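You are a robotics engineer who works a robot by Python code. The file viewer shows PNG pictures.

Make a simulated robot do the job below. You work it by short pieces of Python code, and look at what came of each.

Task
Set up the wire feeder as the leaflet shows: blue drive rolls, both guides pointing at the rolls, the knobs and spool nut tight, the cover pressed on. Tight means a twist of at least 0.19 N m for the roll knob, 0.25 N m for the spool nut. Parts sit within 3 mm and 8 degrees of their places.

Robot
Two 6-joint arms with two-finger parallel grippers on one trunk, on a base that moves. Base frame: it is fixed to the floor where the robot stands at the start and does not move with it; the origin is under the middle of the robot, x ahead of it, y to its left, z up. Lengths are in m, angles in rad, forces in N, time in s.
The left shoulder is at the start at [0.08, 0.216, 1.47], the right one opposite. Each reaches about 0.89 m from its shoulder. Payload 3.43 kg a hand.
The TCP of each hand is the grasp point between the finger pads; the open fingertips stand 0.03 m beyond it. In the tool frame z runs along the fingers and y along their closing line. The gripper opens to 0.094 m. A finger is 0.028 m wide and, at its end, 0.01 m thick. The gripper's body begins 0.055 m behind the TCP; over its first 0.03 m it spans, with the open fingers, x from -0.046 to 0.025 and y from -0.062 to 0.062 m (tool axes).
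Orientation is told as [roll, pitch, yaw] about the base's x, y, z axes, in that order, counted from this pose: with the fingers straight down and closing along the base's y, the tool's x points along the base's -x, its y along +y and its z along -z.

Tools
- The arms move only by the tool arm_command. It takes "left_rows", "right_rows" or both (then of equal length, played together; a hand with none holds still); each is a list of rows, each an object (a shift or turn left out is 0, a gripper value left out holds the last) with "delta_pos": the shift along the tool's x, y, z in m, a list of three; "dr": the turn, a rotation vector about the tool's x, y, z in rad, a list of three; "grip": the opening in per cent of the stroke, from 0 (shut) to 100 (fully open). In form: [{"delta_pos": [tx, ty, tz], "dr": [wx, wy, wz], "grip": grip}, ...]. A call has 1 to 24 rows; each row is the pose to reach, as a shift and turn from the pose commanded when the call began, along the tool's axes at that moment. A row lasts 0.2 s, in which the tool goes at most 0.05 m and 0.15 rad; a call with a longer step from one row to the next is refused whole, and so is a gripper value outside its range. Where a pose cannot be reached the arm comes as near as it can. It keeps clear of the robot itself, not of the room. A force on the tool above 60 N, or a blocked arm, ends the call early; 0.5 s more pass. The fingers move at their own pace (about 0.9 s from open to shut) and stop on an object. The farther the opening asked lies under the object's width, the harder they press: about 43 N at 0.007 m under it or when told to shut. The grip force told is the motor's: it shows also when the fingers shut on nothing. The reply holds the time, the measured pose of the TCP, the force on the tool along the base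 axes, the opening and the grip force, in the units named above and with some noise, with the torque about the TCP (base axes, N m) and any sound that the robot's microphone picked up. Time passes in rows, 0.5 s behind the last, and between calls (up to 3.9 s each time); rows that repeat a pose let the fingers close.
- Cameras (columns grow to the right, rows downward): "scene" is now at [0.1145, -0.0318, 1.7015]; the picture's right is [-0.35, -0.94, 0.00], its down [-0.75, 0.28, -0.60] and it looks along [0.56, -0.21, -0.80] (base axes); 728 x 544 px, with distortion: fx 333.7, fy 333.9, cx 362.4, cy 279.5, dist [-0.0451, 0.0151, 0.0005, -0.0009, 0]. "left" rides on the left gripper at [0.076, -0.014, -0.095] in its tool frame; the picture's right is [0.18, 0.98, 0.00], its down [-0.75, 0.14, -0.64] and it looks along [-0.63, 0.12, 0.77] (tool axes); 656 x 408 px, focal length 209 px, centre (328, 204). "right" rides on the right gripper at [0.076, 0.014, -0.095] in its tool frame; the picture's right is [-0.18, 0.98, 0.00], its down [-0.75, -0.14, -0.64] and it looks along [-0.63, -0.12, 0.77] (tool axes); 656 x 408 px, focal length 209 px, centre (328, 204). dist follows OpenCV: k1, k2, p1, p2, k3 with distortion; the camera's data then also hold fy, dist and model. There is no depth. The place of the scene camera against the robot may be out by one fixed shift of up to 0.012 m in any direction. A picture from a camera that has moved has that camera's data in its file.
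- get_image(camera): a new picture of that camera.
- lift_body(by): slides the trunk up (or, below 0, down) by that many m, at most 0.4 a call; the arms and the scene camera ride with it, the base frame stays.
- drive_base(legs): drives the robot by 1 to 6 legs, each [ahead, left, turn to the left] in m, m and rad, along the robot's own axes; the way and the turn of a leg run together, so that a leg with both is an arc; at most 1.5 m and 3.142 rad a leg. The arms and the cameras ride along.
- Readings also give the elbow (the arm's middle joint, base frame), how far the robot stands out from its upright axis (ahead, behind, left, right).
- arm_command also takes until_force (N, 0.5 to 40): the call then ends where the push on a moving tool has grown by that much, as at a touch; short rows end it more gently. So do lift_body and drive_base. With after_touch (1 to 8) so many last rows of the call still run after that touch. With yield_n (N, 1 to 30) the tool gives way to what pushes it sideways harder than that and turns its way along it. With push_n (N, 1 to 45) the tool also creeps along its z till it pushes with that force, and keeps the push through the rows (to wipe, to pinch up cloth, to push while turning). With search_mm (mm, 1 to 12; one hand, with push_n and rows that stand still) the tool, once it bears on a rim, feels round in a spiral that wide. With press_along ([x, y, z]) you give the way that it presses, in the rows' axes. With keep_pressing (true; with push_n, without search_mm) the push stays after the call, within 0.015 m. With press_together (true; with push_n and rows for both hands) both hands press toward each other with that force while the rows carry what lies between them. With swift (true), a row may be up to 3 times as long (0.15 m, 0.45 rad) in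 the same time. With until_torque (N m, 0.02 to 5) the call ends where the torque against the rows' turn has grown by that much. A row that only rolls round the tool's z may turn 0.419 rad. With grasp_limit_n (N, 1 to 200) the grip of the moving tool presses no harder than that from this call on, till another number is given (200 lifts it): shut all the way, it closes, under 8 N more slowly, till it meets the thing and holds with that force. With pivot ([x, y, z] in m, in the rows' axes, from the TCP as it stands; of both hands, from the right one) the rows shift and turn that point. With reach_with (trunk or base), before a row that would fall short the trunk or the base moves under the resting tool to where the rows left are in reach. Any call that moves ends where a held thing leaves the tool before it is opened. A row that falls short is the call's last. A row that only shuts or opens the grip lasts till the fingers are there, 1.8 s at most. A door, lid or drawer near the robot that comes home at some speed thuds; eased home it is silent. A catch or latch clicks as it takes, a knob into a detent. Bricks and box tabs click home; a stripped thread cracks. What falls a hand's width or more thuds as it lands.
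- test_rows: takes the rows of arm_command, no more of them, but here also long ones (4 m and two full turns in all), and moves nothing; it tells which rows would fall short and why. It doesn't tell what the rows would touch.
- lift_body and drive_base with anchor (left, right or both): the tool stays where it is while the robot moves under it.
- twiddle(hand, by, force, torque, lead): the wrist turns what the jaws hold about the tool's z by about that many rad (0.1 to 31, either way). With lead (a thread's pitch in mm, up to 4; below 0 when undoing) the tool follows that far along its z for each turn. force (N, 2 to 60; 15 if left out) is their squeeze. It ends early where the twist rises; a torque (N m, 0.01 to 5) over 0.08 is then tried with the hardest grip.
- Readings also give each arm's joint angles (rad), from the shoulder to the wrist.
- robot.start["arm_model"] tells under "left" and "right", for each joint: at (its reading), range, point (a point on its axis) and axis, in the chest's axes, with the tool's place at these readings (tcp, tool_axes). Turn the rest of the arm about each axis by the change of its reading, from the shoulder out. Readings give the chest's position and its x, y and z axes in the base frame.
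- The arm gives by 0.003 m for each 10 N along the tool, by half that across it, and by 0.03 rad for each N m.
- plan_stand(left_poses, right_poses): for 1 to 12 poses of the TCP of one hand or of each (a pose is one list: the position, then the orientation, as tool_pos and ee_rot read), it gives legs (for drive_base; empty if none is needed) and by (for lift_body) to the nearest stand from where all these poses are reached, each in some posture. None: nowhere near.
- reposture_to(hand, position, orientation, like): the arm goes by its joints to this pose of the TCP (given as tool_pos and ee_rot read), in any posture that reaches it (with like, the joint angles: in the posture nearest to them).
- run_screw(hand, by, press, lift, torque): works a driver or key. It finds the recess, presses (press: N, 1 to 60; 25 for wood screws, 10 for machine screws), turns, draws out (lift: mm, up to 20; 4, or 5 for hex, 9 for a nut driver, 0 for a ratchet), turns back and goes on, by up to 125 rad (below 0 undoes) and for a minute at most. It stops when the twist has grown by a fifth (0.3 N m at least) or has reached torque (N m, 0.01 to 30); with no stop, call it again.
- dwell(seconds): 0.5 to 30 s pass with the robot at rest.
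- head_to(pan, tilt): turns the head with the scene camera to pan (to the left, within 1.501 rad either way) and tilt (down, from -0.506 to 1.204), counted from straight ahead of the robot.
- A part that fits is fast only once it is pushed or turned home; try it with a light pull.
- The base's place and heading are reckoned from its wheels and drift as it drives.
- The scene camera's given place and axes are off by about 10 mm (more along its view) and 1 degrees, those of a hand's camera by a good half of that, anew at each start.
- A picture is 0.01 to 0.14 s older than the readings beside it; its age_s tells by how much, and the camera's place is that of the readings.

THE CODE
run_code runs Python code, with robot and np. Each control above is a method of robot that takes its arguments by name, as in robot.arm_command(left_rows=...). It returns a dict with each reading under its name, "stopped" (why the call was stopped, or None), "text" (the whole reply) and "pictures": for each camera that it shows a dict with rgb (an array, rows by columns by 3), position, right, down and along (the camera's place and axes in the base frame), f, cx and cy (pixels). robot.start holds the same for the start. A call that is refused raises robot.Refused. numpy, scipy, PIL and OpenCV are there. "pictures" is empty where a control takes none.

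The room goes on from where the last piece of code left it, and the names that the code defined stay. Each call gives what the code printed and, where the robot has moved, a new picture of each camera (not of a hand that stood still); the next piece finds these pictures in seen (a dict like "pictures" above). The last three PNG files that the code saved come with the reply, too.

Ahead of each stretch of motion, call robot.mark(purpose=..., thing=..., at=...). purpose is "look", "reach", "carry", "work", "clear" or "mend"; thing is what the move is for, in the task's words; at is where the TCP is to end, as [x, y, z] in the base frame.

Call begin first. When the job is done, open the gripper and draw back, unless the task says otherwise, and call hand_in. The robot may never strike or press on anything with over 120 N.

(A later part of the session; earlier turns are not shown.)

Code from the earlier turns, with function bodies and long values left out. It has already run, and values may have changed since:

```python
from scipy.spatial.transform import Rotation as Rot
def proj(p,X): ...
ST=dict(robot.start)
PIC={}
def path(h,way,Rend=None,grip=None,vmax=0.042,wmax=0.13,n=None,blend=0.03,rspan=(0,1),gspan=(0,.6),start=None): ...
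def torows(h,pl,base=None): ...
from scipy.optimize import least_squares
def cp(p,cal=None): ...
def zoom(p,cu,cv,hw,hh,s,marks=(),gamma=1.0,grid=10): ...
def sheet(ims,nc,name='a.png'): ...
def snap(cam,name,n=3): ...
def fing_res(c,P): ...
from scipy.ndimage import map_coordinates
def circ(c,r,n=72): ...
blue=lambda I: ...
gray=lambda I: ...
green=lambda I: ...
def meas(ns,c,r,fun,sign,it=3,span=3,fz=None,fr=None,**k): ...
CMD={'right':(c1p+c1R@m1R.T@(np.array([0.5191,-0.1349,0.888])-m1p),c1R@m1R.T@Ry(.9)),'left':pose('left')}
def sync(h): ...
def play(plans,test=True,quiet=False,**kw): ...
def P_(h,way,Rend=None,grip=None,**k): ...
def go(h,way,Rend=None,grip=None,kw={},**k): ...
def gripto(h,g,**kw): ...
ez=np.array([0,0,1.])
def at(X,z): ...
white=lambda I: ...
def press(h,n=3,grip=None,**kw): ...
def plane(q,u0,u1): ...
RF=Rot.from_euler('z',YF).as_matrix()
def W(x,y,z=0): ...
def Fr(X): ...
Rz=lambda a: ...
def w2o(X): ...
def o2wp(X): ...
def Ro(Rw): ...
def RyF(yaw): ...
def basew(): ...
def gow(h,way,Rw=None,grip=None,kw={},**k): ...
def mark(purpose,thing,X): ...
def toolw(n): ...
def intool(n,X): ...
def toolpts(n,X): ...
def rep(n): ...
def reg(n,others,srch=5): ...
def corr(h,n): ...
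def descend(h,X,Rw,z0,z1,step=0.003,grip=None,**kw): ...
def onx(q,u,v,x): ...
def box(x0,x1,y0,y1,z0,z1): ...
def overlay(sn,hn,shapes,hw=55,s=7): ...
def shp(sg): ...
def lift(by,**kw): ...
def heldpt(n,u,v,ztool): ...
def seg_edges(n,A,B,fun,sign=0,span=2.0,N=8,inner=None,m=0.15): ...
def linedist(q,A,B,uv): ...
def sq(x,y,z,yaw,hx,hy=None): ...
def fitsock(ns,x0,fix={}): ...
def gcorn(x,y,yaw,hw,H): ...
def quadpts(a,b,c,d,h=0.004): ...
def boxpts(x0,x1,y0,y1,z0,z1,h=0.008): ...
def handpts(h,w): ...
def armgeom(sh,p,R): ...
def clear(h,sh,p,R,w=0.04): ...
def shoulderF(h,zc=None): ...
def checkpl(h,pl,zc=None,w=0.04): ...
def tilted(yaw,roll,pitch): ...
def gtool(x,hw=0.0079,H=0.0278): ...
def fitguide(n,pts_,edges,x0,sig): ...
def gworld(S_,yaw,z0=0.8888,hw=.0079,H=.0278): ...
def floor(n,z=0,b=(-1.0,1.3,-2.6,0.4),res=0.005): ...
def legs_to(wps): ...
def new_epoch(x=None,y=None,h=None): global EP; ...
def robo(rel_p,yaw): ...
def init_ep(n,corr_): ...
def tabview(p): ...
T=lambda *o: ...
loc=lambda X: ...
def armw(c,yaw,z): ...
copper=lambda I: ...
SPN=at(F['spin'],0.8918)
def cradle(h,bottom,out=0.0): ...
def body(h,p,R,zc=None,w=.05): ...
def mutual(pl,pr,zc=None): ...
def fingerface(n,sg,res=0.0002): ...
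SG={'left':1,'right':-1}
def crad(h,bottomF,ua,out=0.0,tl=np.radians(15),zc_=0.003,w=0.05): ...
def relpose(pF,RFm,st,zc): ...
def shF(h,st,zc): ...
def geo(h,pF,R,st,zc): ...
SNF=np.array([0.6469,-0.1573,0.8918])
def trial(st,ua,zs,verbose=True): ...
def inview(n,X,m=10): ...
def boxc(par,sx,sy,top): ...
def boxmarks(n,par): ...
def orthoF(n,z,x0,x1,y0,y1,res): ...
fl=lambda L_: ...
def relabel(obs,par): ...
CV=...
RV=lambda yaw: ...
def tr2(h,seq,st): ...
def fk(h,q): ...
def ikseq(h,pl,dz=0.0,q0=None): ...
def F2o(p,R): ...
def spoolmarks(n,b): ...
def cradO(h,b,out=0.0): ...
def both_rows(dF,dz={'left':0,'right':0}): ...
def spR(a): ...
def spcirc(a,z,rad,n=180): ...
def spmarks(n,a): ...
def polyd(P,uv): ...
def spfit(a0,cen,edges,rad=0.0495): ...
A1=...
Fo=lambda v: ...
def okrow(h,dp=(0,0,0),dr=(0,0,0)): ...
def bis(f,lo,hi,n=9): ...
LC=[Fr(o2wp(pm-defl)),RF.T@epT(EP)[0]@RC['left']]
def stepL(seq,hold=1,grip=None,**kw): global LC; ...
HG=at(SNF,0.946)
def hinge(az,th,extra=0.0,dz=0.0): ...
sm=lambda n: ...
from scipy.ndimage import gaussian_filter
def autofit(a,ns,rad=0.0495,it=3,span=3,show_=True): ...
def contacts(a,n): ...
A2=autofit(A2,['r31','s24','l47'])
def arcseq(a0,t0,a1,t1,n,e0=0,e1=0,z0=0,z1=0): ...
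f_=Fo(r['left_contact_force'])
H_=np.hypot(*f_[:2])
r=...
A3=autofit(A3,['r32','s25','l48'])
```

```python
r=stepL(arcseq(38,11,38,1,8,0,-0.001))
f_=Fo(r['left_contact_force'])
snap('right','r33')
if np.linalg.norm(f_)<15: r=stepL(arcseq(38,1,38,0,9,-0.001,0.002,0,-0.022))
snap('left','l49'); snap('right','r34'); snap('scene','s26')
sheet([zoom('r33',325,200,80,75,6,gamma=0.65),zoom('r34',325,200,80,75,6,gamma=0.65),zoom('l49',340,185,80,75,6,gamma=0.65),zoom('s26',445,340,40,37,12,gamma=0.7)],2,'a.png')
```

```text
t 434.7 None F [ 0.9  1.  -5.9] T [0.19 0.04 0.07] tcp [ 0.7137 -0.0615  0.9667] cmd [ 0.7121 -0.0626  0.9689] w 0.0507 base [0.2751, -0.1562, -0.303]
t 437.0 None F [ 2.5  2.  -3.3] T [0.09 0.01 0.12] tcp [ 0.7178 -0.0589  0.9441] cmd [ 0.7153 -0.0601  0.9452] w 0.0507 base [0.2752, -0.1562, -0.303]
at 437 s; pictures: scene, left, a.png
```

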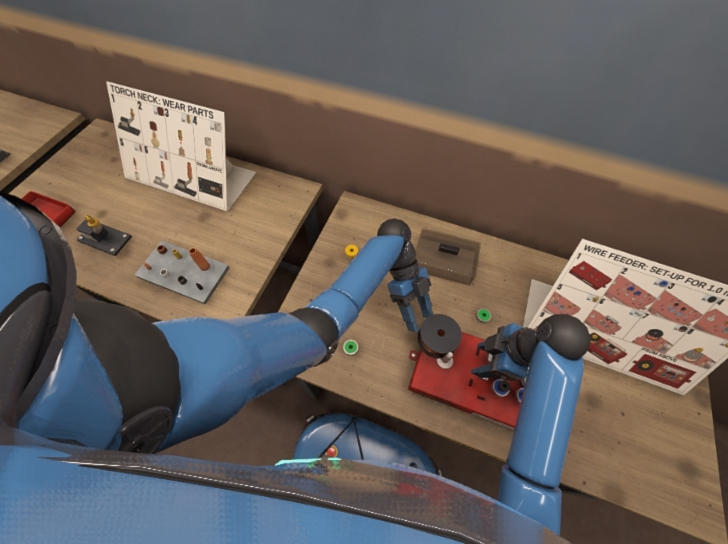

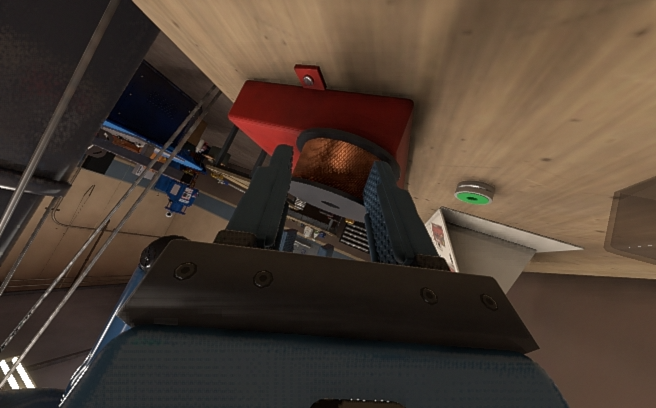

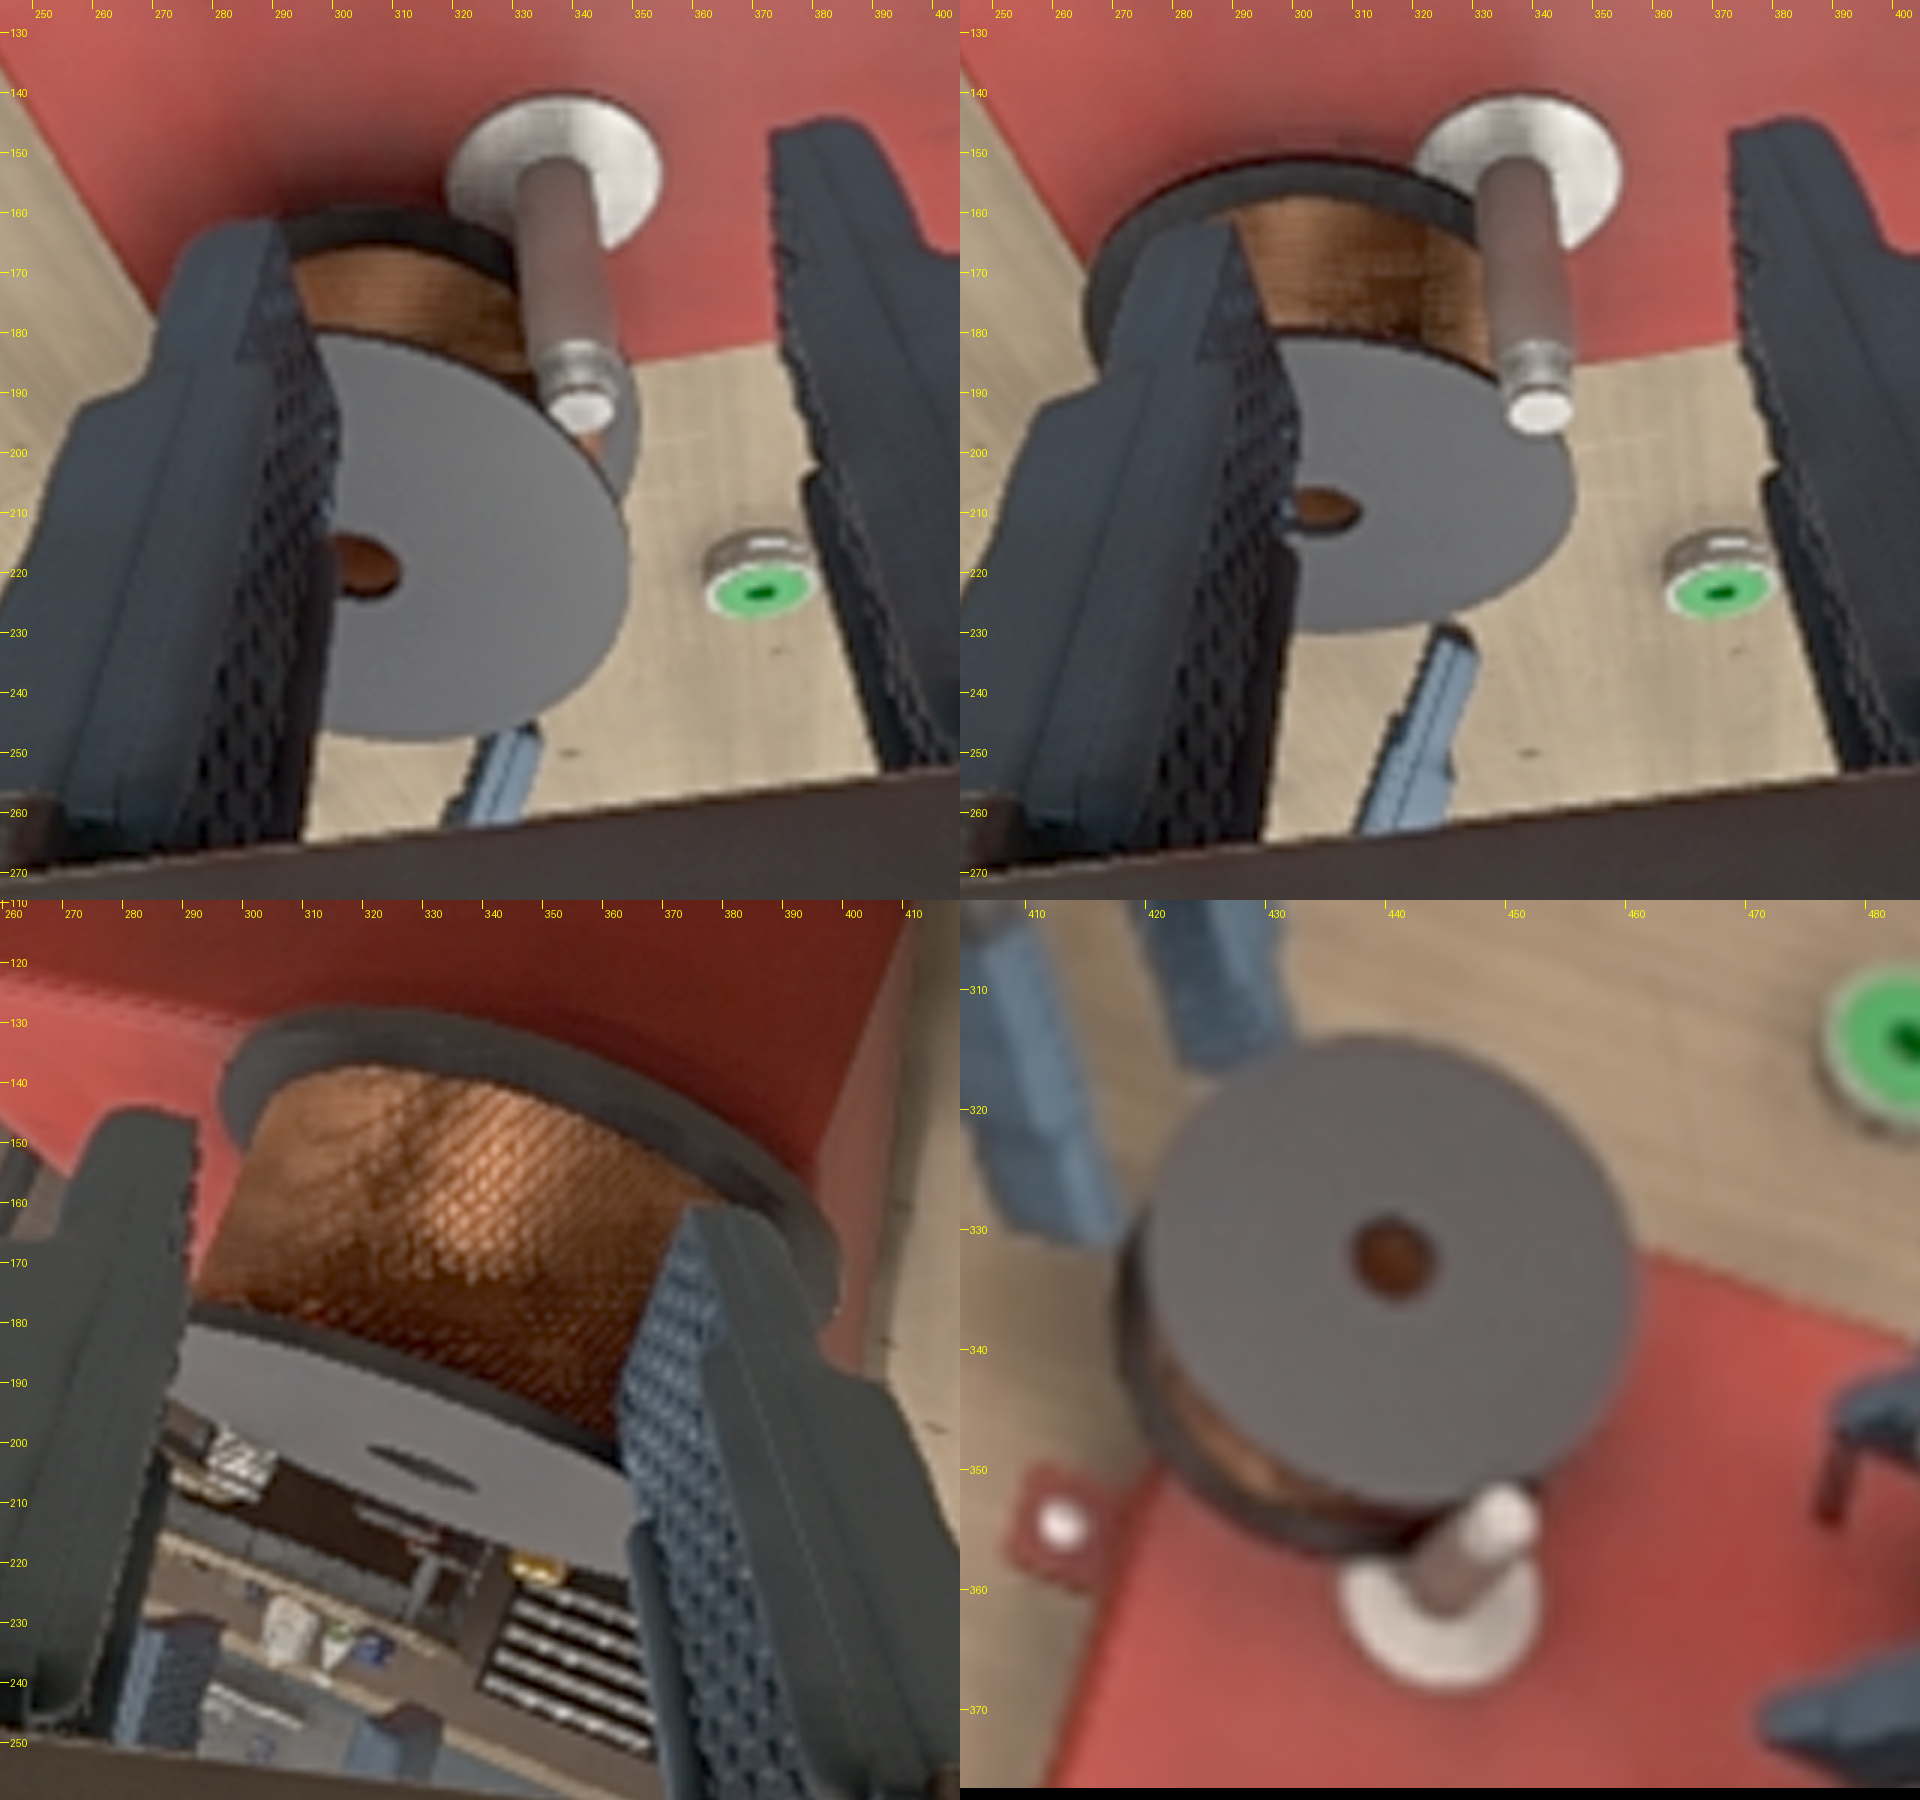

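```python
reg('s26',['s19','s23','s24'],6); reg('l49',['s19','s21','l40','l48'],8); reg('r34',['s19','s21','r30','r32'],6)
A4=spfit([0.692,-0.122,0.892,0,0],[('r34',(303.8,209.8)),('s26',(440.6,332.3)),('l49',(330,204.2))],[('r34',.045,[(302,181),(320,183.5),(347.3,207),(340,220),(322,228.5)]),('l49',0,[(296,143),(305,131),(322,127),(350,132.5),(380,147),(398,168)]),('r34',0,[(280,156),(300,150.2),(320,153.5),(265.3,177)])])
A4=autofit(A4,['r34','s26','l49']); contacts(A4,'l49')
sheet([zoom('l49',340,185,80,75,6,gamma=0.65,marks=spmarks('l49',A4)),zoom('r34',325,200,80,75,6,gamma=0.65,marks=spmarks('r34',A4)+[proj(cp('r34'),circ(at(SPN,.947),.005))])],2,'a.png')
print(T(('r34',341.3,193.3),('s26',449.7,354.2)))
```

```text
s26 matches [100, 107, 104] corr [ 0.     -0.0001  0.0002  0.0003 -0.0005  0.0002] zt 0.8399
l49 matches [51, 43, 28, 52] corr [ 0.0004  0.0003 -0.0002  0.0013 -0.0003 -0.    ] zt 0.8400
r34 matches [23, 15, 68, 75] corr [ 0.0008  0.0004 -0.0011 -0.0013  0.0001  0.0001] zt 0.8401
[ 0.6912 -0.1255  0.892   0.0018  0.0449] [ 0.5  0.2 -0.   0.2  0.   0.4 -0.3 -0.4 -0.1  0.6  0.2 -0.7  1.3 -0.6 -0.3  0.4  1.5  1.   0.3  0.9 -0.9]
spool [ 0.6921 -0.1261  0.892  -0.0094  0.0257] tilt 1.6 az -160 n 171 med 0.25
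 tip 1 [ 0.7246 -0.0946  0.9257] axial 0.0348 radial 0.0444 az 45
 tip -1 [ 0.6805 -0.0729  0.9385] axial 0.0466 radial 0.0543 az 104
 stud axial 0.0525 radial 0.0563 az 214
 low rim z 0.8907, rim to axis 0.0055 COM [ 0.6927 -0.1259  0.9145]
(array([ 0.5704, -0.3422,  0.9466]), [array([ 0.3, -0.2]), array([ 0. , -0.2])])
at 437 s; pictures: a.png
```

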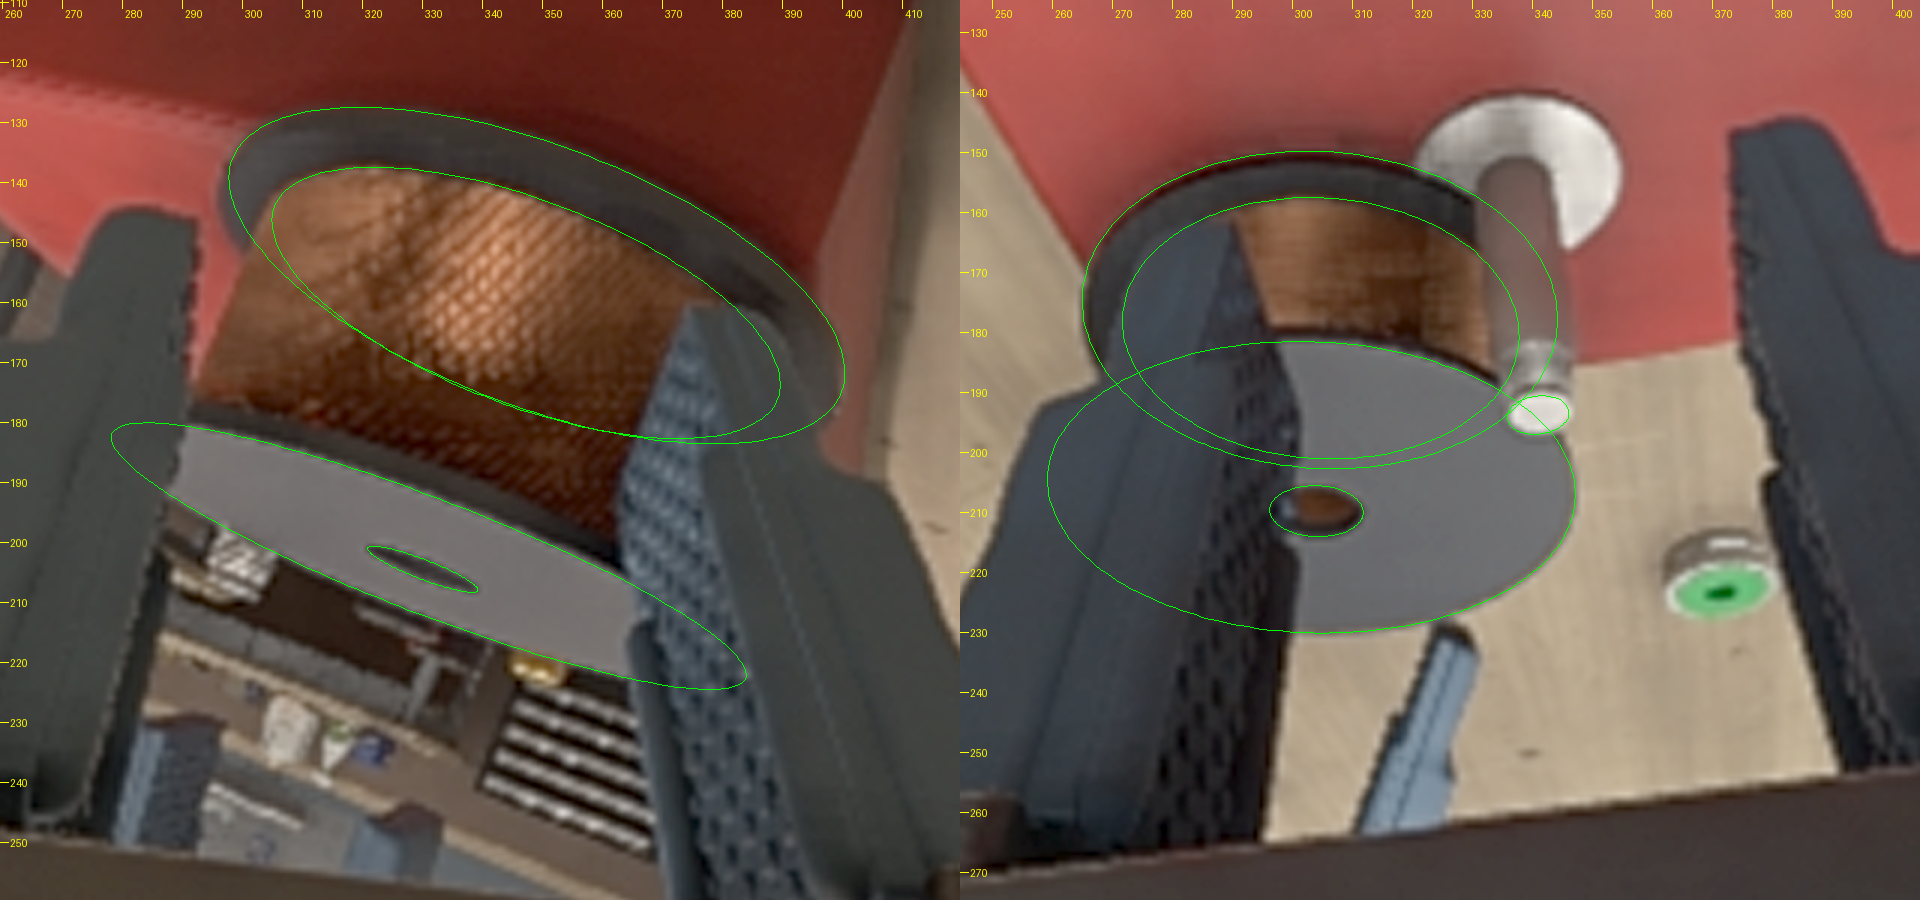

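```python
def Rside(beta,roll=0.0,az=np.pi/2):
    uu=np.array([np.cos(az),np.sin(az),0]); zax=-np.cos(beta)*uu-np.sin(beta)*ez; xax=np.cos(beta)*ez-np.sin(beta)*uu
    return np.stack([xax,np.cross(zax,xax),zax],1)@Rot.from_euler('z',roll).as_matrix()
def spdist(P,a):
    d=(P-a[:3])@(RF.T@spR(a)); rr=np.hypot(d[:,0],d[:,1]); z=d[:,2]
    def cyl(R_,z0,z1):
        a_=rr-R_; b_=np.maximum(z0-z,z-z1); return np.where((a_<0)&(b_<0),np.maximum(a_,b_),np.hypot(np.maximum(a_,0),np.maximum(b_,0)))
    return np.minimum(np.minimum(cyl(.05,0,.003),cyl(.05,.042,.045)),cyl(.0415,0,.045)).min()
def feeddist(P):
    d=np.maximum(np.array([0.559,-0.44,0.839])-P,P-np.array([0.7345,-0.097,0.8888])); return np.linalg.norm(np.maximum(d,0),axis=1).min()
def finepts(w):
    out=[]
    for sg in (1,-1):
        for (x,t,z0,z1) in ((.0145,.016,-.055,.008),(.0127,.01,.008,.03)):
            g=np.stack(np.meshgrid(np.linspace(-x,x,9),sg*(w/2+np.linspace(0,t,4)),np.linspace(z0,z1,16)),-1).reshape(-1,3); out.append(g)
    for (x0,x1,y,z0,z1) in ((-.025,.025,.062,-.085,-.055),(-.046,0,.025,-.11,-.055)):
        out.append(np.stack(np.meshgrid(np.linspace(x0,x1,8),np.linspace(-y,y,12),np.linspace(z0,z1,6)),-1).reshape(-1,3))
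    return np.vstack(out)
BETA=np.radians(4); RSD=Rside(BETA)
A5=np.array([0.6925,-0.1255,0.8905,-0.02,0.03])
def sidepose(a,R,zc_=0.016): return a[:3]+(RF.T@spR(a))[:,2]*0.0222-R[:,2]*zc_
pg=sidepose(A5,RSD); pre=pg-RSD[:,2]*0.074
u45=np.array([np.cos(0.9),np.sin(0.9),0])
plF=path('left',[LC[0]+u45*0.005+[0,0,-0.004],LC[0]+u45*0.022+[0,0,-0.007],pre],RSD,100,start=(LC[0],LC[1]),n=14,rspan=(0.15,1),gspan=(0.3,1))
dv=np.array([0.002,0.0012,0])
print([(round(spdist(finepts(0.051 if g is None else 0.094)@R.T+p+dv,A5)*1e3),round(spdist(finepts(0.051)@R.T+p+dv,A5)*1e3),round(feeddist(finepts(0.094)@R.T+p+dv)*1e3)) for p,R,g in plF])
for t in (1,0.6,0.3,0): P=finepts(0.094)@RSD.T+pg-RSD[:,2]*0.074*t; print(t,round(spdist(P,A5),4),round(feeddist(P),4),round(P[:,2].min(),4),np.linalg.norm(P[:,:2]-SNF[:2],axis=1).min().round(4))
pp=sidepose(np.r_[SNF,0,0],RSD); P=finepts(0.094)@RSD.T+pp; print('on spindle',feeddist(P),P[:,2].min())
seq=[(p,R) for p,R,g in plF][3::2]+[(pre,RSD),(pg,RSD),(pg+[0,0,.066],RSD),(pp+[0,0,.066],RSD),(pp,RSD),(pp-RSD[:,2]*.07,RSD)]
print(robot.test_rows(left_rows=torows('left',[(*F2o(p,R),None) for p,R in seq],F2o(*LC)))['text'])
print(ikseq('left',[F2o(*x) for x in seq]).round(2))
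print([geo('left',p,R,(0.265,-0.08,-0.013),1.497) for p,R in seq[-6:]])
```

```text
[(-1, -1, 23), (2, 2, 24), (7, 7, 23), (11, 11, 19), (15, 14, 19), (16, 13, 26), (17, 13, 32), (19, 13, 37), (21, 11, 40), (22, 7, 41), (18, 9, 40), (21, 12, 39), (25, 14, 38), (25, 15, 37)]
1 0.0248 0.0361 0.8769 0.0912
0.6 0.0057 0.0137 0.8748 0.0617
0.3 0.0039 0.0118 0.8733 0.0395
0 0.0021 0.01 0.8718 0.0174
on spindle 0.011293373061185497 0.873064763323881
left hand would fall short: row 2, 3, 4, 5, 6, 7, 8, 9, 10, 11, 12 (row 2: the arm is stretched; short by 0.005 m and 0.384 rad; another posture of the arm reaches the last pose; with reach_with the robot looks for a place from which the rows are in reach)
[[-0.13  0.53  0.    0.68  0.72 -1.85 -1.51  0.  ]
 [-0.08  0.71  0.    0.22  0.83 -1.79 -1.17  0.01]
 [-0.01  0.64  0.    0.22  1.02 -1.83 -0.64  0.02]
 [ 0.05  0.56  0.    0.22  1.23 -1.79 -0.11  0.02]
 [ 0.09  0.49  0.    0.22  1.4  -1.7   0.39  0.  ]
 [ 0.11  0.69  0.   -0.28  1.46 -1.54  0.4   0.  ]
 [ 0.11  0.69  0.   -0.28  1.46 -1.54  0.4   0.  ]
 [-0.1   0.66  0.   -0.22  1.65 -1.46  0.43  0.  ]
 [-0.1   0.94  0.   -0.71  1.67 -1.48  0.23  0.  ]
 [-0.23  0.95  0.   -0.85  1.8  -1.48  0.09  0.  ]
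 [-0.23  0.71  0.   -0.45  1.78 -1.44  0.25  0.  ]
 [ 0.    0.74  0.   -0.52  1.57 -1.5   0.21  0.  ]]
[(np.float64(0.662), np.float64(1.61), array([0.192, 0.229, 1.151])), (np.float64(0.667), np.float64(1.44), array([0.2  , 0.204, 1.154])), (np.float64(0.611), np.float64(1.44), array([0.142, 0.21 , 1.138])), (np.float64(0.588), np.float64(1.33), array([0.098, 0.212, 1.133])), (np.float64(0.646), np.float64(1.34), array([0.144, 0.201, 1.139])), (np.float64(0.637), np.float64(1.53), array([0.131, 0.216, 1.137]))]
at 437 s; pictures: scene
```

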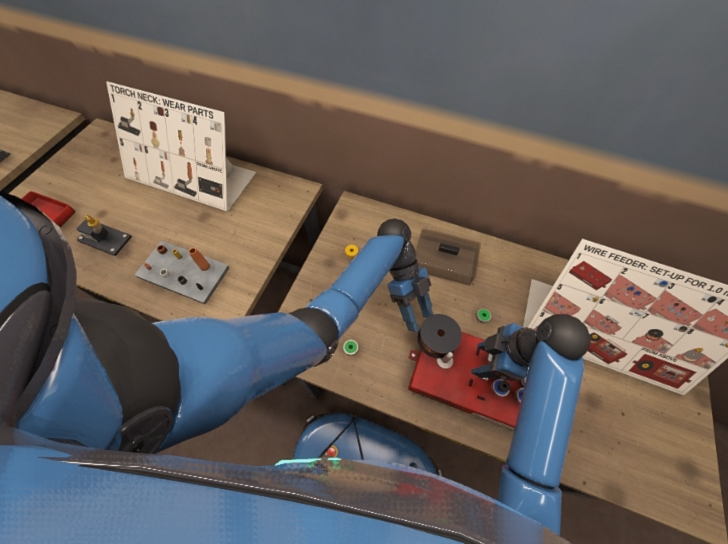

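```python
def decomp(R):
    z=R[:,2]; beta=np.arcsin(-z[2]); az=np.arctan2(-z[1],-z[0]); M=Rside(beta,0,az).T@R; return beta,np.arctan2(M[1,0],M[0,0]),az
b0_,r0_,a0_=decomp(LC[1]); print(np.degrees([b0_,r0_,a0_]))
ss=lambda t,a,b:(lambda x:x*x*(3-2*x))(np.clip((t-a)/(b-a),0,1))
N=16
pp_=path('left',[LC[0]+u45*0.006+[0,0,-0.004],LC[0]+np.array([0.004,0.026,-0.005]),pre],RSD,None,start=(LC[0],LC[1]),n=N)
plF=[]
for i,(p,_,_) in enumerate(pp_):
    t=(i+1)/N; plF.append((p,Rside(b0_+(BETA-b0_)*ss(t,0.25,1),r0_*(1-ss(t,0.1,0.85)),a0_+(np.pi/2-a0_)*ss(t,0.1,0.75)),100 if t>0.35 else None))
print([(round(spdist(finepts(0.051 if g is None else 0.094)@R.T+p+dv,A5)*1e3),round(spdist(finepts(0.051)@R.T+p+dv,A5)*1e3),round(feeddist(finepts(0.094)@R.T+p+dv)*1e3)) for p,R,g in plF])
print([float(geo('left',p,R,(0.265,-0.08,-0.013),1.497)[0]) for p,R,g in plF])
RR=[LC[1]]+[x[1] for x in plF]; print(max(Rot.from_matrix(RR[i+1]@RR[i].T).magnitude() for i in range(N)))
seq=[(p,R) for p,R,g in plF]+[(pg,RSD),(pg+[0,0,.066],RSD),(pp+[0,0,.066],RSD),(pp,RSD),(pp-RSD[:,2]*.07,RSD)]
print(robot.test_rows(left_rows=torows('left',[(*F2o(p,R),None) for p,R in seq],F2o(*LC)))['text'])
print(ikseq('left',[F2o(*x) for x in seq]).round(2))
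```

```text
[ 45.052  159.1091  48.2329]
[(-1, -1, 22), (1, 1, 24), (7, 7, 26), (5, 5, 29), (3, 3, 36), (14, 3, 48), (20, 4, 58), (19, 5, 62), (19, 8, 55), (23, 12, 47), (26, 15, 43), (21, 12, 40), (21, 11, 40), (23, 13, 39), (25, 14, 38), (25, 15, 37)]
[0.623, 0.624, 0.621, 0.616, 0.61, 0.606, 0.603, 0.602, 0.604, 0.609, 0.617, 0.629, 0.642, 0.652, 0.659, 0.662]
0.4221374634774017
every row is in reach
[[-0.17  0.37  0.    1.06  0.68 -1.84 -1.71  0.  ]
 [-0.17  0.37  0.    1.06  0.67 -1.84 -1.7   0.  ]
 [-0.15  0.35  0.    1.07  0.68 -1.83 -1.59  0.  ]
 [-0.14  0.33  0.    1.11  0.7  -1.8  -1.36  0.  ]
 [-0.12  0.29  0.    1.15  0.73 -1.77 -1.05  0.  ]
 [-0.09  0.26  0.    1.18  0.78 -1.74 -0.7   0.  ]
 [-0.05  0.22  0.    1.19  0.86 -1.69 -0.32  0.  ]
 [-0.02  0.18  0.    1.2   0.94 -1.64  0.05  0.  ]
 [ 0.02  0.15  0.    1.19  1.03 -1.59  0.38  0.  ]
 [ 0.05  0.13  0.    1.16  1.13 -1.55  0.67  0.  ]
 [ 0.07  0.12  0.    1.11  1.23 -1.53  0.88  0.  ]
 [ 0.09  0.13  0.    1.02  1.31 -1.53  1.01  0.  ]
 [ 0.1   0.16  0.    0.92  1.37 -1.56  1.05  0.  ]
 [ 0.1   0.19  0.    0.83  1.42 -1.58  1.    0.  ]
 [ 0.11  0.21  0.    0.75  1.45 -1.6   0.95  0.  ]
 [ 0.11  0.22  0.    0.72  1.46 -1.61  0.93  0.  ]
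 [-0.1   0.24  0.    0.66  1.59 -1.44  0.91  0.  ]
 [-0.11  0.08  0.    1.15  1.54 -1.44  1.23  0.  ]
 [-0.23 -0.04  0.    1.29  1.58 -1.32  1.25  0.  ]
 [-0.23  0.09  0.    0.89  1.65 -1.34  0.97  0.  ]
 [ 0.    0.04  0.    0.96  1.52 -1.53  1.    0.  ]]
at 437 s; pictures: scene
```

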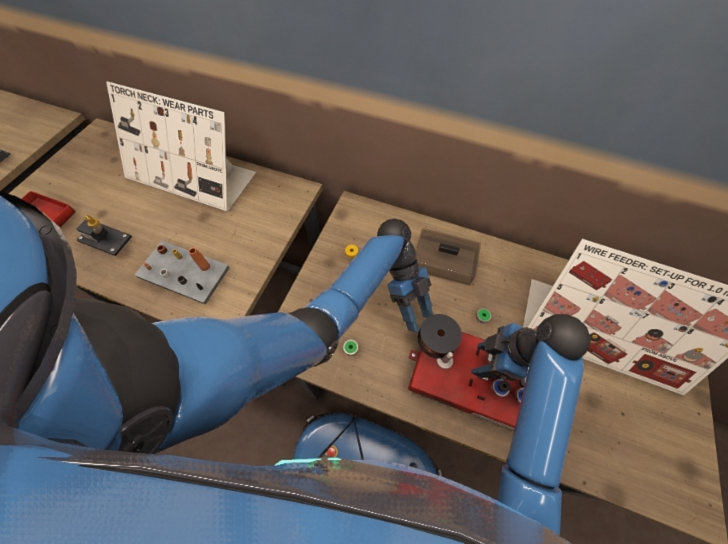

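```python
CAMP=lambda h:np.stack(np.meshgrid(np.linspace(.025,.097,6),(0.014 if h=='right' else -0.014)+np.linspace(-.017,.017,3),np.linspace(-.13,-.082,4)),-1).reshape(-1,3)
def covdist(P):
    d=np.abs((P-[CV[0],CV[1],0.875])@Rz(CV[2]))-[0.061,0.089,0.037]; return np.linalg.norm(np.maximum(d,0),axis=1).min()
w1=[LC[0]+u45*0.006+[0,0,-0.004],LC[0]+u45*0.02+[0,0,-0.004],LC[0]+np.array([0.012,0.034,0.002])]
plA=path('left',w1,LC[1],None,start=(LC[0],LC[1]),n=6)
N=24
pp_=path('left',[np.array([0.712,-0.008,0.948]),np.array([0.695,-0.012,0.93]),pre],RSD,None,start=plA[-1][:2],n=N)
def trap(t,a,b,e=0.15):
    x=np.clip((t-a)/(b-a),0,1); v=1/(1-e)
    return v*x*x/(2*e) if x<e else (1-v*(1-x)**2/(2*e) if x>1-e else v*(x-e/2))
plB=[]
for i,(p,_,_) in enumerate(pp_):
    t=(i+1)/N; plB.append((p,Rside(b0_+(BETA-b0_)*trap(t,0.3,1,.3),r0_*(1-trap(t,0,1,.08)),a0_+(np.pi/2-a0_)*trap(t,0,0.8,.3)),100 if t>0.6 else None))
for p,R,g in plA+plB:
    P=np.vstack([finepts(0.051),finepts(0.051 if g is None else 0.094),CAMP('left')])@R.T+p+dv
    print((round(spdist(P,A5)*1e3),round(feeddist(P)*1e3),round(covdist(P)*1e3),round((P[:,2].min()-0.839)*1e3)),end=' ')
print([float(geo('left',p,R,(0.265,-0.08,-0.013),1.497)[0]) for p,R,g in plB])
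RR=[LC[1]]+[x[1] for x in plB]; print(np.round([Rot.from_matrix(RR[i+1]@RR[i].T).magnitude() for i in range(N)],3))
print(robot.test_rows(left_rows=torows('left',[(*F2o(p,R),None) for p,R,g in plB],F2o(*LC)))['text'])
```

```text
(0, 26, 97, 67) (5, 29, 93, 66) (11, 35, 90, 66) (18, 41, 88, 67) (23, 47, 88, 69) (26, 49, 88, 70) (27, 50, 89, 69) (30, 51, 91, 67) (34, 53, 97, 65) (32, 56, 101, 63) (30, 60, 101, 61) (28, 65, 103, 59) (26, 69, 109, 58) (24, 70, 118, 57) (22, 69, 129, 56) (21, 68, 131, 55) (21, 67, 136, 53) (22, 66, 142, 51) (23, 66, 145, 49) (23, 65, 144, 48) (23, 64, 144, 31) (23, 62, 146, 32) (22, 58, 144, 34) (22, 54, 140, 37) (21, 50, 136, 42) (20, 46, 133, 43) (19, 42, 131, 40) (17, 39, 131, 38) (16, 38, 133, 38) (15, 37, 133, 38) [0.626, 0.623, 0.62, 0.615, 0.61, 0.604, 0.597, 0.592, 0.588, 0.586, 0.586, 0.588, 0.591, 0.594, 0.599, 0.605, 0.613, 0.622, 0.632, 0.642, 0.651, 0.657, 0.661, 0.662]
[0.036 0.109 0.143 0.151 0.159 0.166 0.169 0.169 0.169 0.17  0.171 0.173 0.174 0.171 0.164 0.156 0.15  0.145 0.141 0.137 0.133 0.129 0.1   0.033]
every row is in reach
at 437 s; pictures: scene
```

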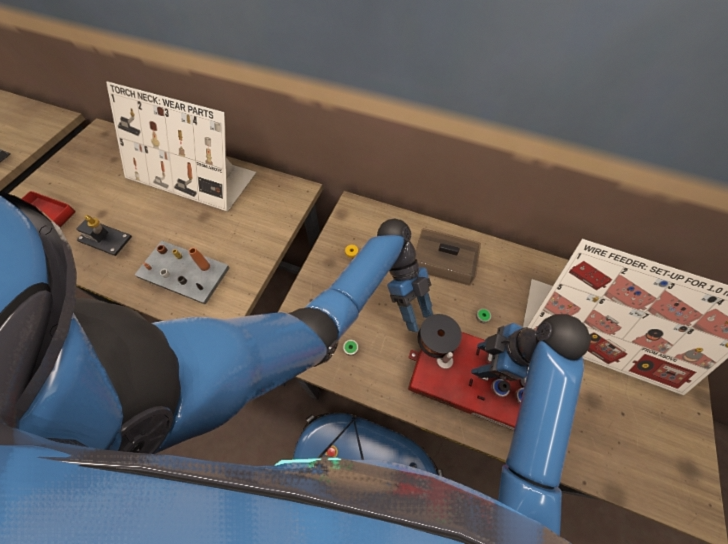

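```python
def posR(t):
    dense=path('left',[np.array([0.712,-0.008,0.948]),np.array([0.695,-0.012,0.93]),pre],RSD,None,start=plA[-1][:2],n=200) if 'DEN' not in globals() else DEN
    globals()['DEN']=dense
    return dense[int(np.clip(round(t*200)-1,0,199))][0],Rside(b0_+(BETA-b0_)*trap(t,0.3,1,.3),r0_*(1-trap(t,0,1,.08)),a0_+(np.pi/2-a0_)*trap(t,0,0.8,.3))
ts=np.linspace(0,1,401); Rs_=[posR(t)[1] for t in ts]; cum=np.r_[0,np.cumsum([Rot.from_matrix(b@a.T).magnitude() for a,b in zip(Rs_[:-1],Rs_[1:])])]; print(cum[-1])
tof=lambda s_:float(np.interp(s_,cum,ts))
seq1=[(p,R) for p,R,g in plA[:4]]+[(plA[4][0],posR(tof(0.04))[1]),(plA[5][0],posR(tof(0.14))[1]),posR(tof(0.27))]
mark('mend','spool',W(*pre))
r=stepL(seq1,hold=0)
snap('right','r35'); snap('scene','s27')
sheet([zoom('r35',325,200,80,75,6,gamma=0.65,marks=spmarks('r34',A4)),zoom('s27',440,330,40,37,12,gamma=0.7,marks=spmarks('s26',A4))],2,'a.png')
```

```text
3.4188212326269842
t 438.8 None F [ 0.1 -0.4 -0.5] T [0.03 0.01 0.01] tcp [ 0.7212 -0.0208  0.9469] cmd [ 0.7217 -0.0205  0.9466] w 0.0504 base [0.2752, -0.1562, -0.303]
at 439 s; pictures: scene, left, a.png
```

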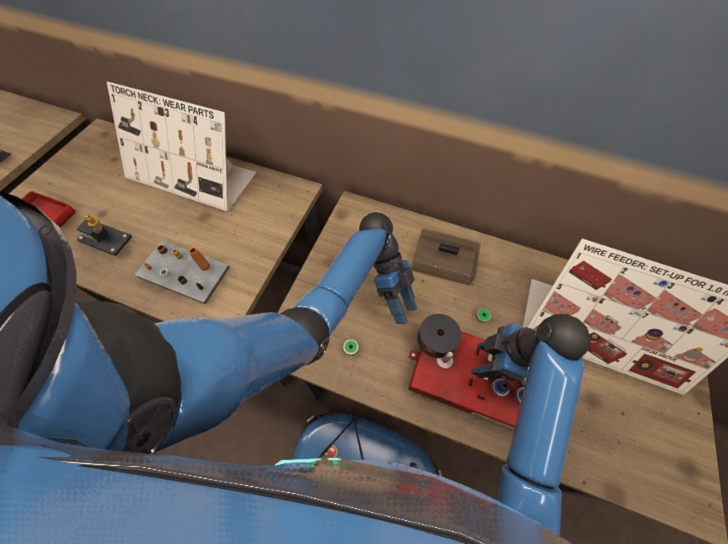

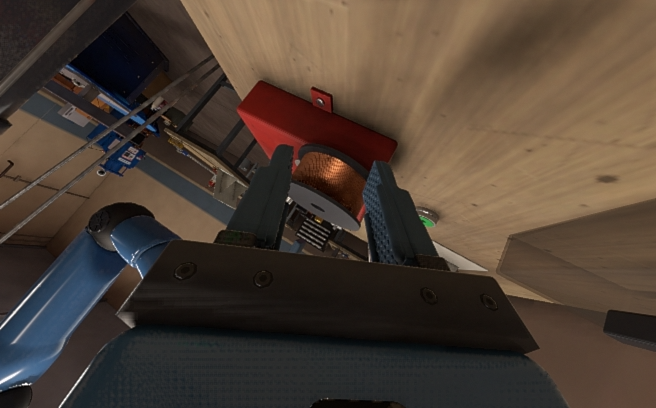

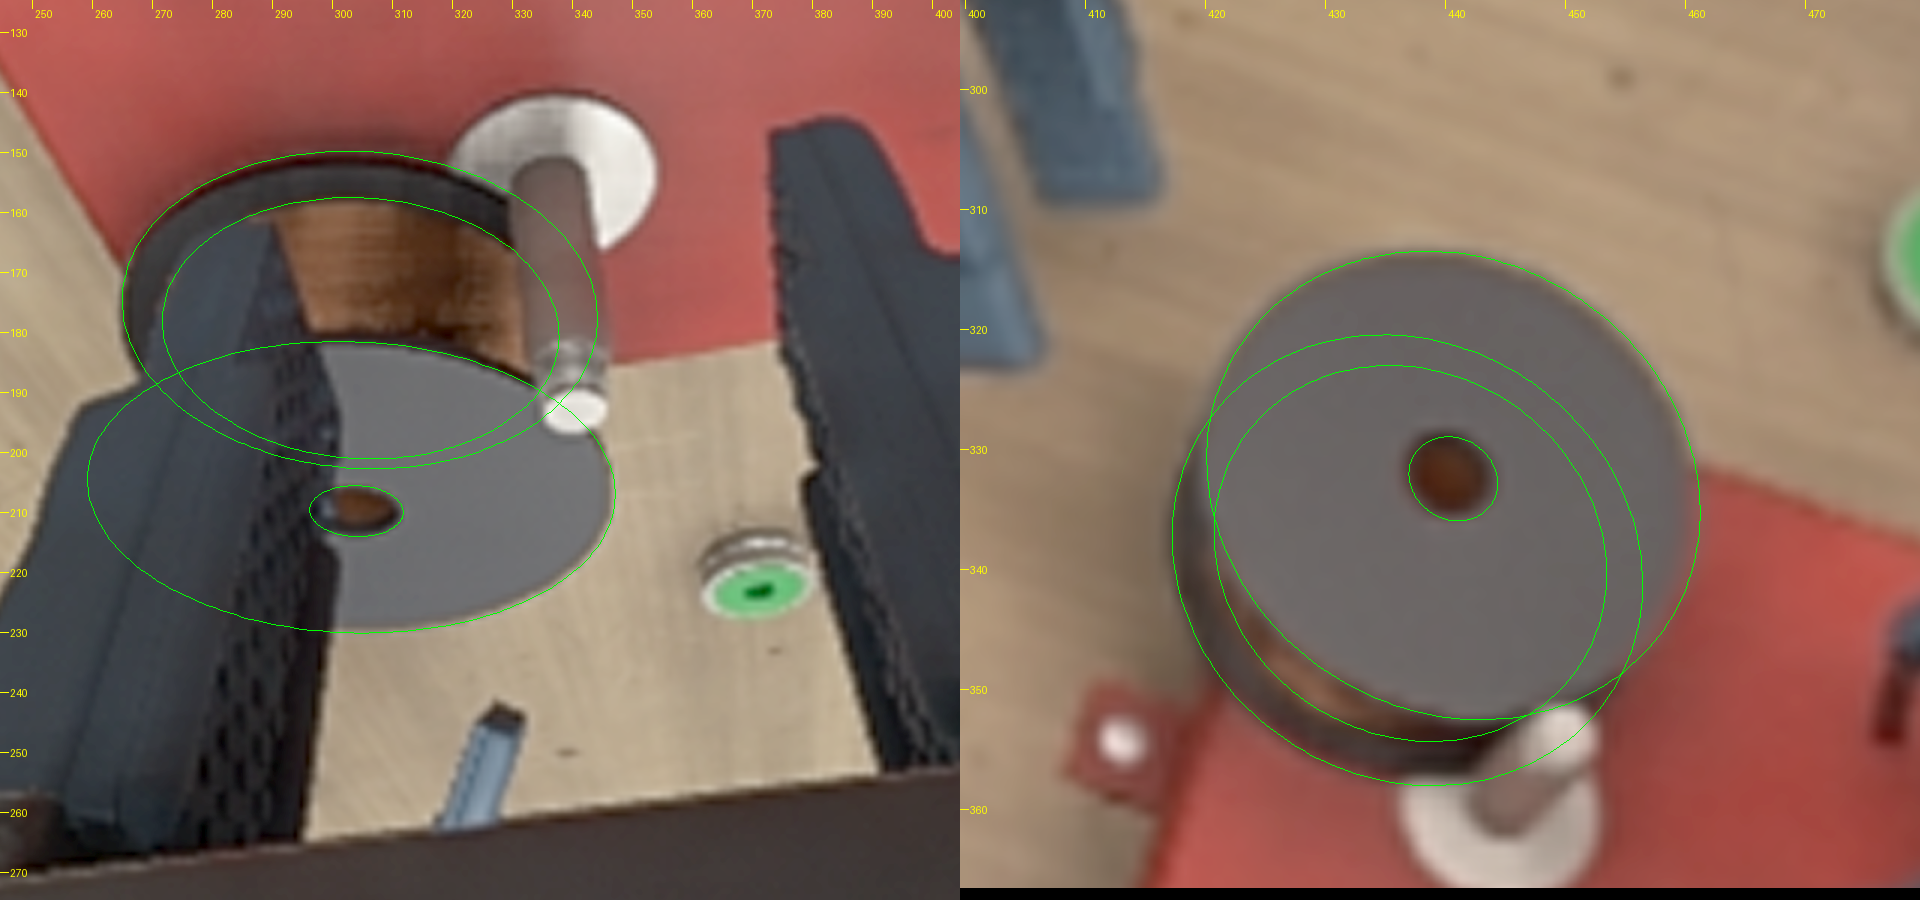

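```python
for h in SG: sync(h)
s_=np.cumsum([0.09]+[0.14]*20+[0.13,0.1,0.045]); s_=0.27+s_*(cum[-1]-0.27)/s_[-1]; print(np.diff(s_).max())
plL=[(*F2o(*posR(tof(x))),100 if i>13 else None) for i,x in enumerate(s_)]; plL[-1]=(*F2o(pre,RSD),100)
plR=P_('right',[w2o(W(0.655,-0.37,1.015))],CMD['right'][1],None,n=12); plR=plR+[plR[-1]]*12
mark('mend','spool',W(*pre))
r=play({'left':plL,'right':plR})
snap('left','l50'); snap('right','r36'); snap('scene','s28')
reg('s28',['s19','s23','s26'],6); reg('l50',['s19','s21','l40','l49','l48'],8); reg('r36',['s19','r24','r30','l39'],6)
rep('l50'); print(Fr(corr('left','l50')),Rot.from_matrix(RF.T@toolw('l50')[1]@RSD.T).as_rotvec())
```

```text
0.13928435152220509
t 444.1 stopped: None
  left pos [0.6992, -0.2366, 0.9162] rot [0.036, 1.503, 1.312] F [-0.8, 0.1, 0.4] T [0.02, -0.04, -0.01] w 0.094 grip 0.0 q [0.105, 0.225, 0.0, 0.698, 1.459, -1.606, 0.92]
  right pos [0.5666, -0.5473, 1.0129] rot [0.001, -0.26, 1.276] F [0.0, 0.0, 0.2] T [0.02, -0.02, -0.01] w 0.0498 grip 0.0 q [0.379, -0.024, 0.0, 1.958, 0.267, -2.019, -1.85]
  base [0.2752, -0.1562, -0.303] chest [0.2769, -0.156, 1.4962]
  > left joints allow a turn about the tool's z of: [3.84, -2.094]
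  > right joints allow a turn about the tool's z of: [0.0, 0.0]
s28 matches [84, 89, 86] corr [-0.     -0.      0.0001  0.0004 -0.0005  0.0001] zt 0.8401
l50 matches [31, 31, 0, 24, 29] corr [-0.0007 -0.0001 -0.0003 -0.0006 -0.0032  0.0007] zt 0.8401
r36 matches [11, 12, 25, 7] corr [ 0.0001  0.0003  0.0002  0.0004  0.0003 -0.0022] zt 0.8400
l50 tool F [ 0.6917 -0.0342  0.9167] rpy F [0.0253 1.5047 1.5928]
[ 0.0015 -0.001   0.0022] [-0.0037  0.0017 -0.0033]
at 444 s; pictures: scene, right, left
```

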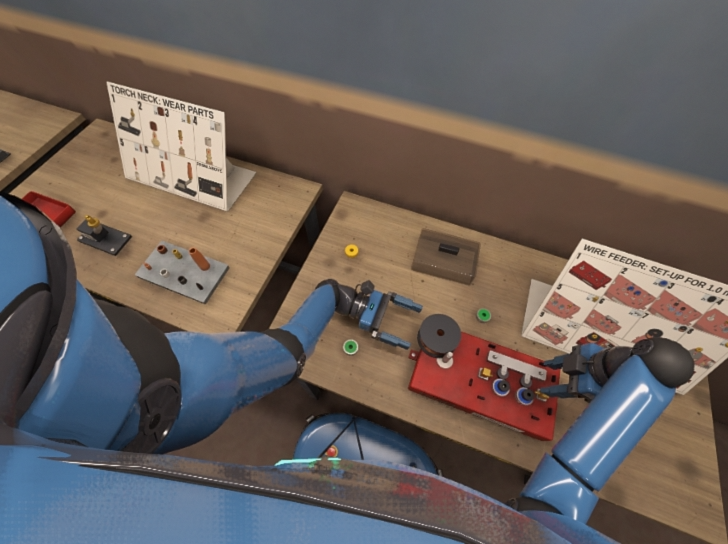

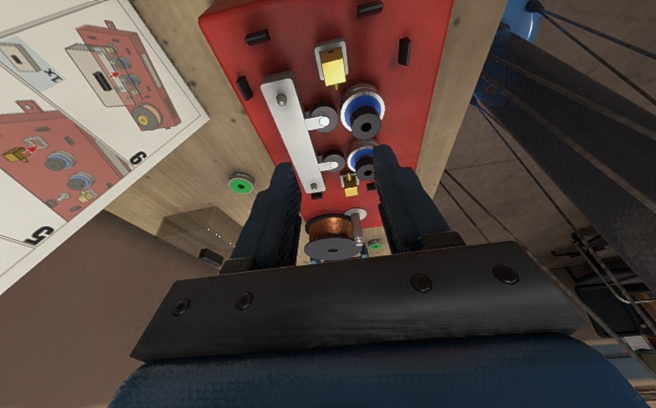

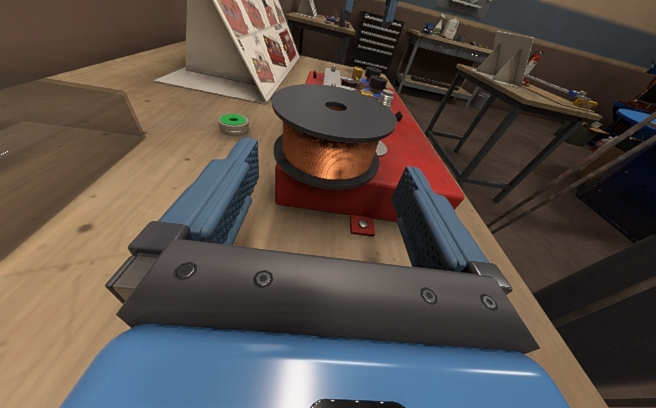

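```python
A5=autofit(A4,['l50','s28','r36'],it=4)
sheet([zoom('l50',335,135,80,70,7,gamma=0.65,marks=spmarks('l50',A5)+[proj(cp('l50'),spcirc(A5,0.042,.0495)),proj(cp('l50'),spcirc(A5,0.003,.0495))]),zoom('r36',335,235,40,35,14,gamma=0.65,marks=spmarks('r36',A5))],2,'a.png')
print(Fo(ST['left_contact_force']))
```

```text
spool [ 0.6915 -0.1255  0.8914 -0.0252  0.0306] tilt 2.3 az -141 n 210 med 0.25
[-0.7949 -0.1347  0.4   ]
at 444 s; pictures: none, as the robot has not moved
```

```python
sheet([zoom('l50',335,135,80,70,7,gamma=0.65,marks=spmarks('l50',A5)+[proj(cp('l50'),spcirc(A5,0.042,.0495)),proj(cp('l50'),spcirc(A5,0.003,.0495))]),zoom('r36',335,235,40,35,14,gamma=0.65,marks=spmarks('r36',A5))],2,'c.png')
import os; print(os.getcwd(),os.path.getsize('c.png'))
```

```text
/workdir/runs/start0 1295803
at 444 s; pictures: none, as the robot has not moved
```

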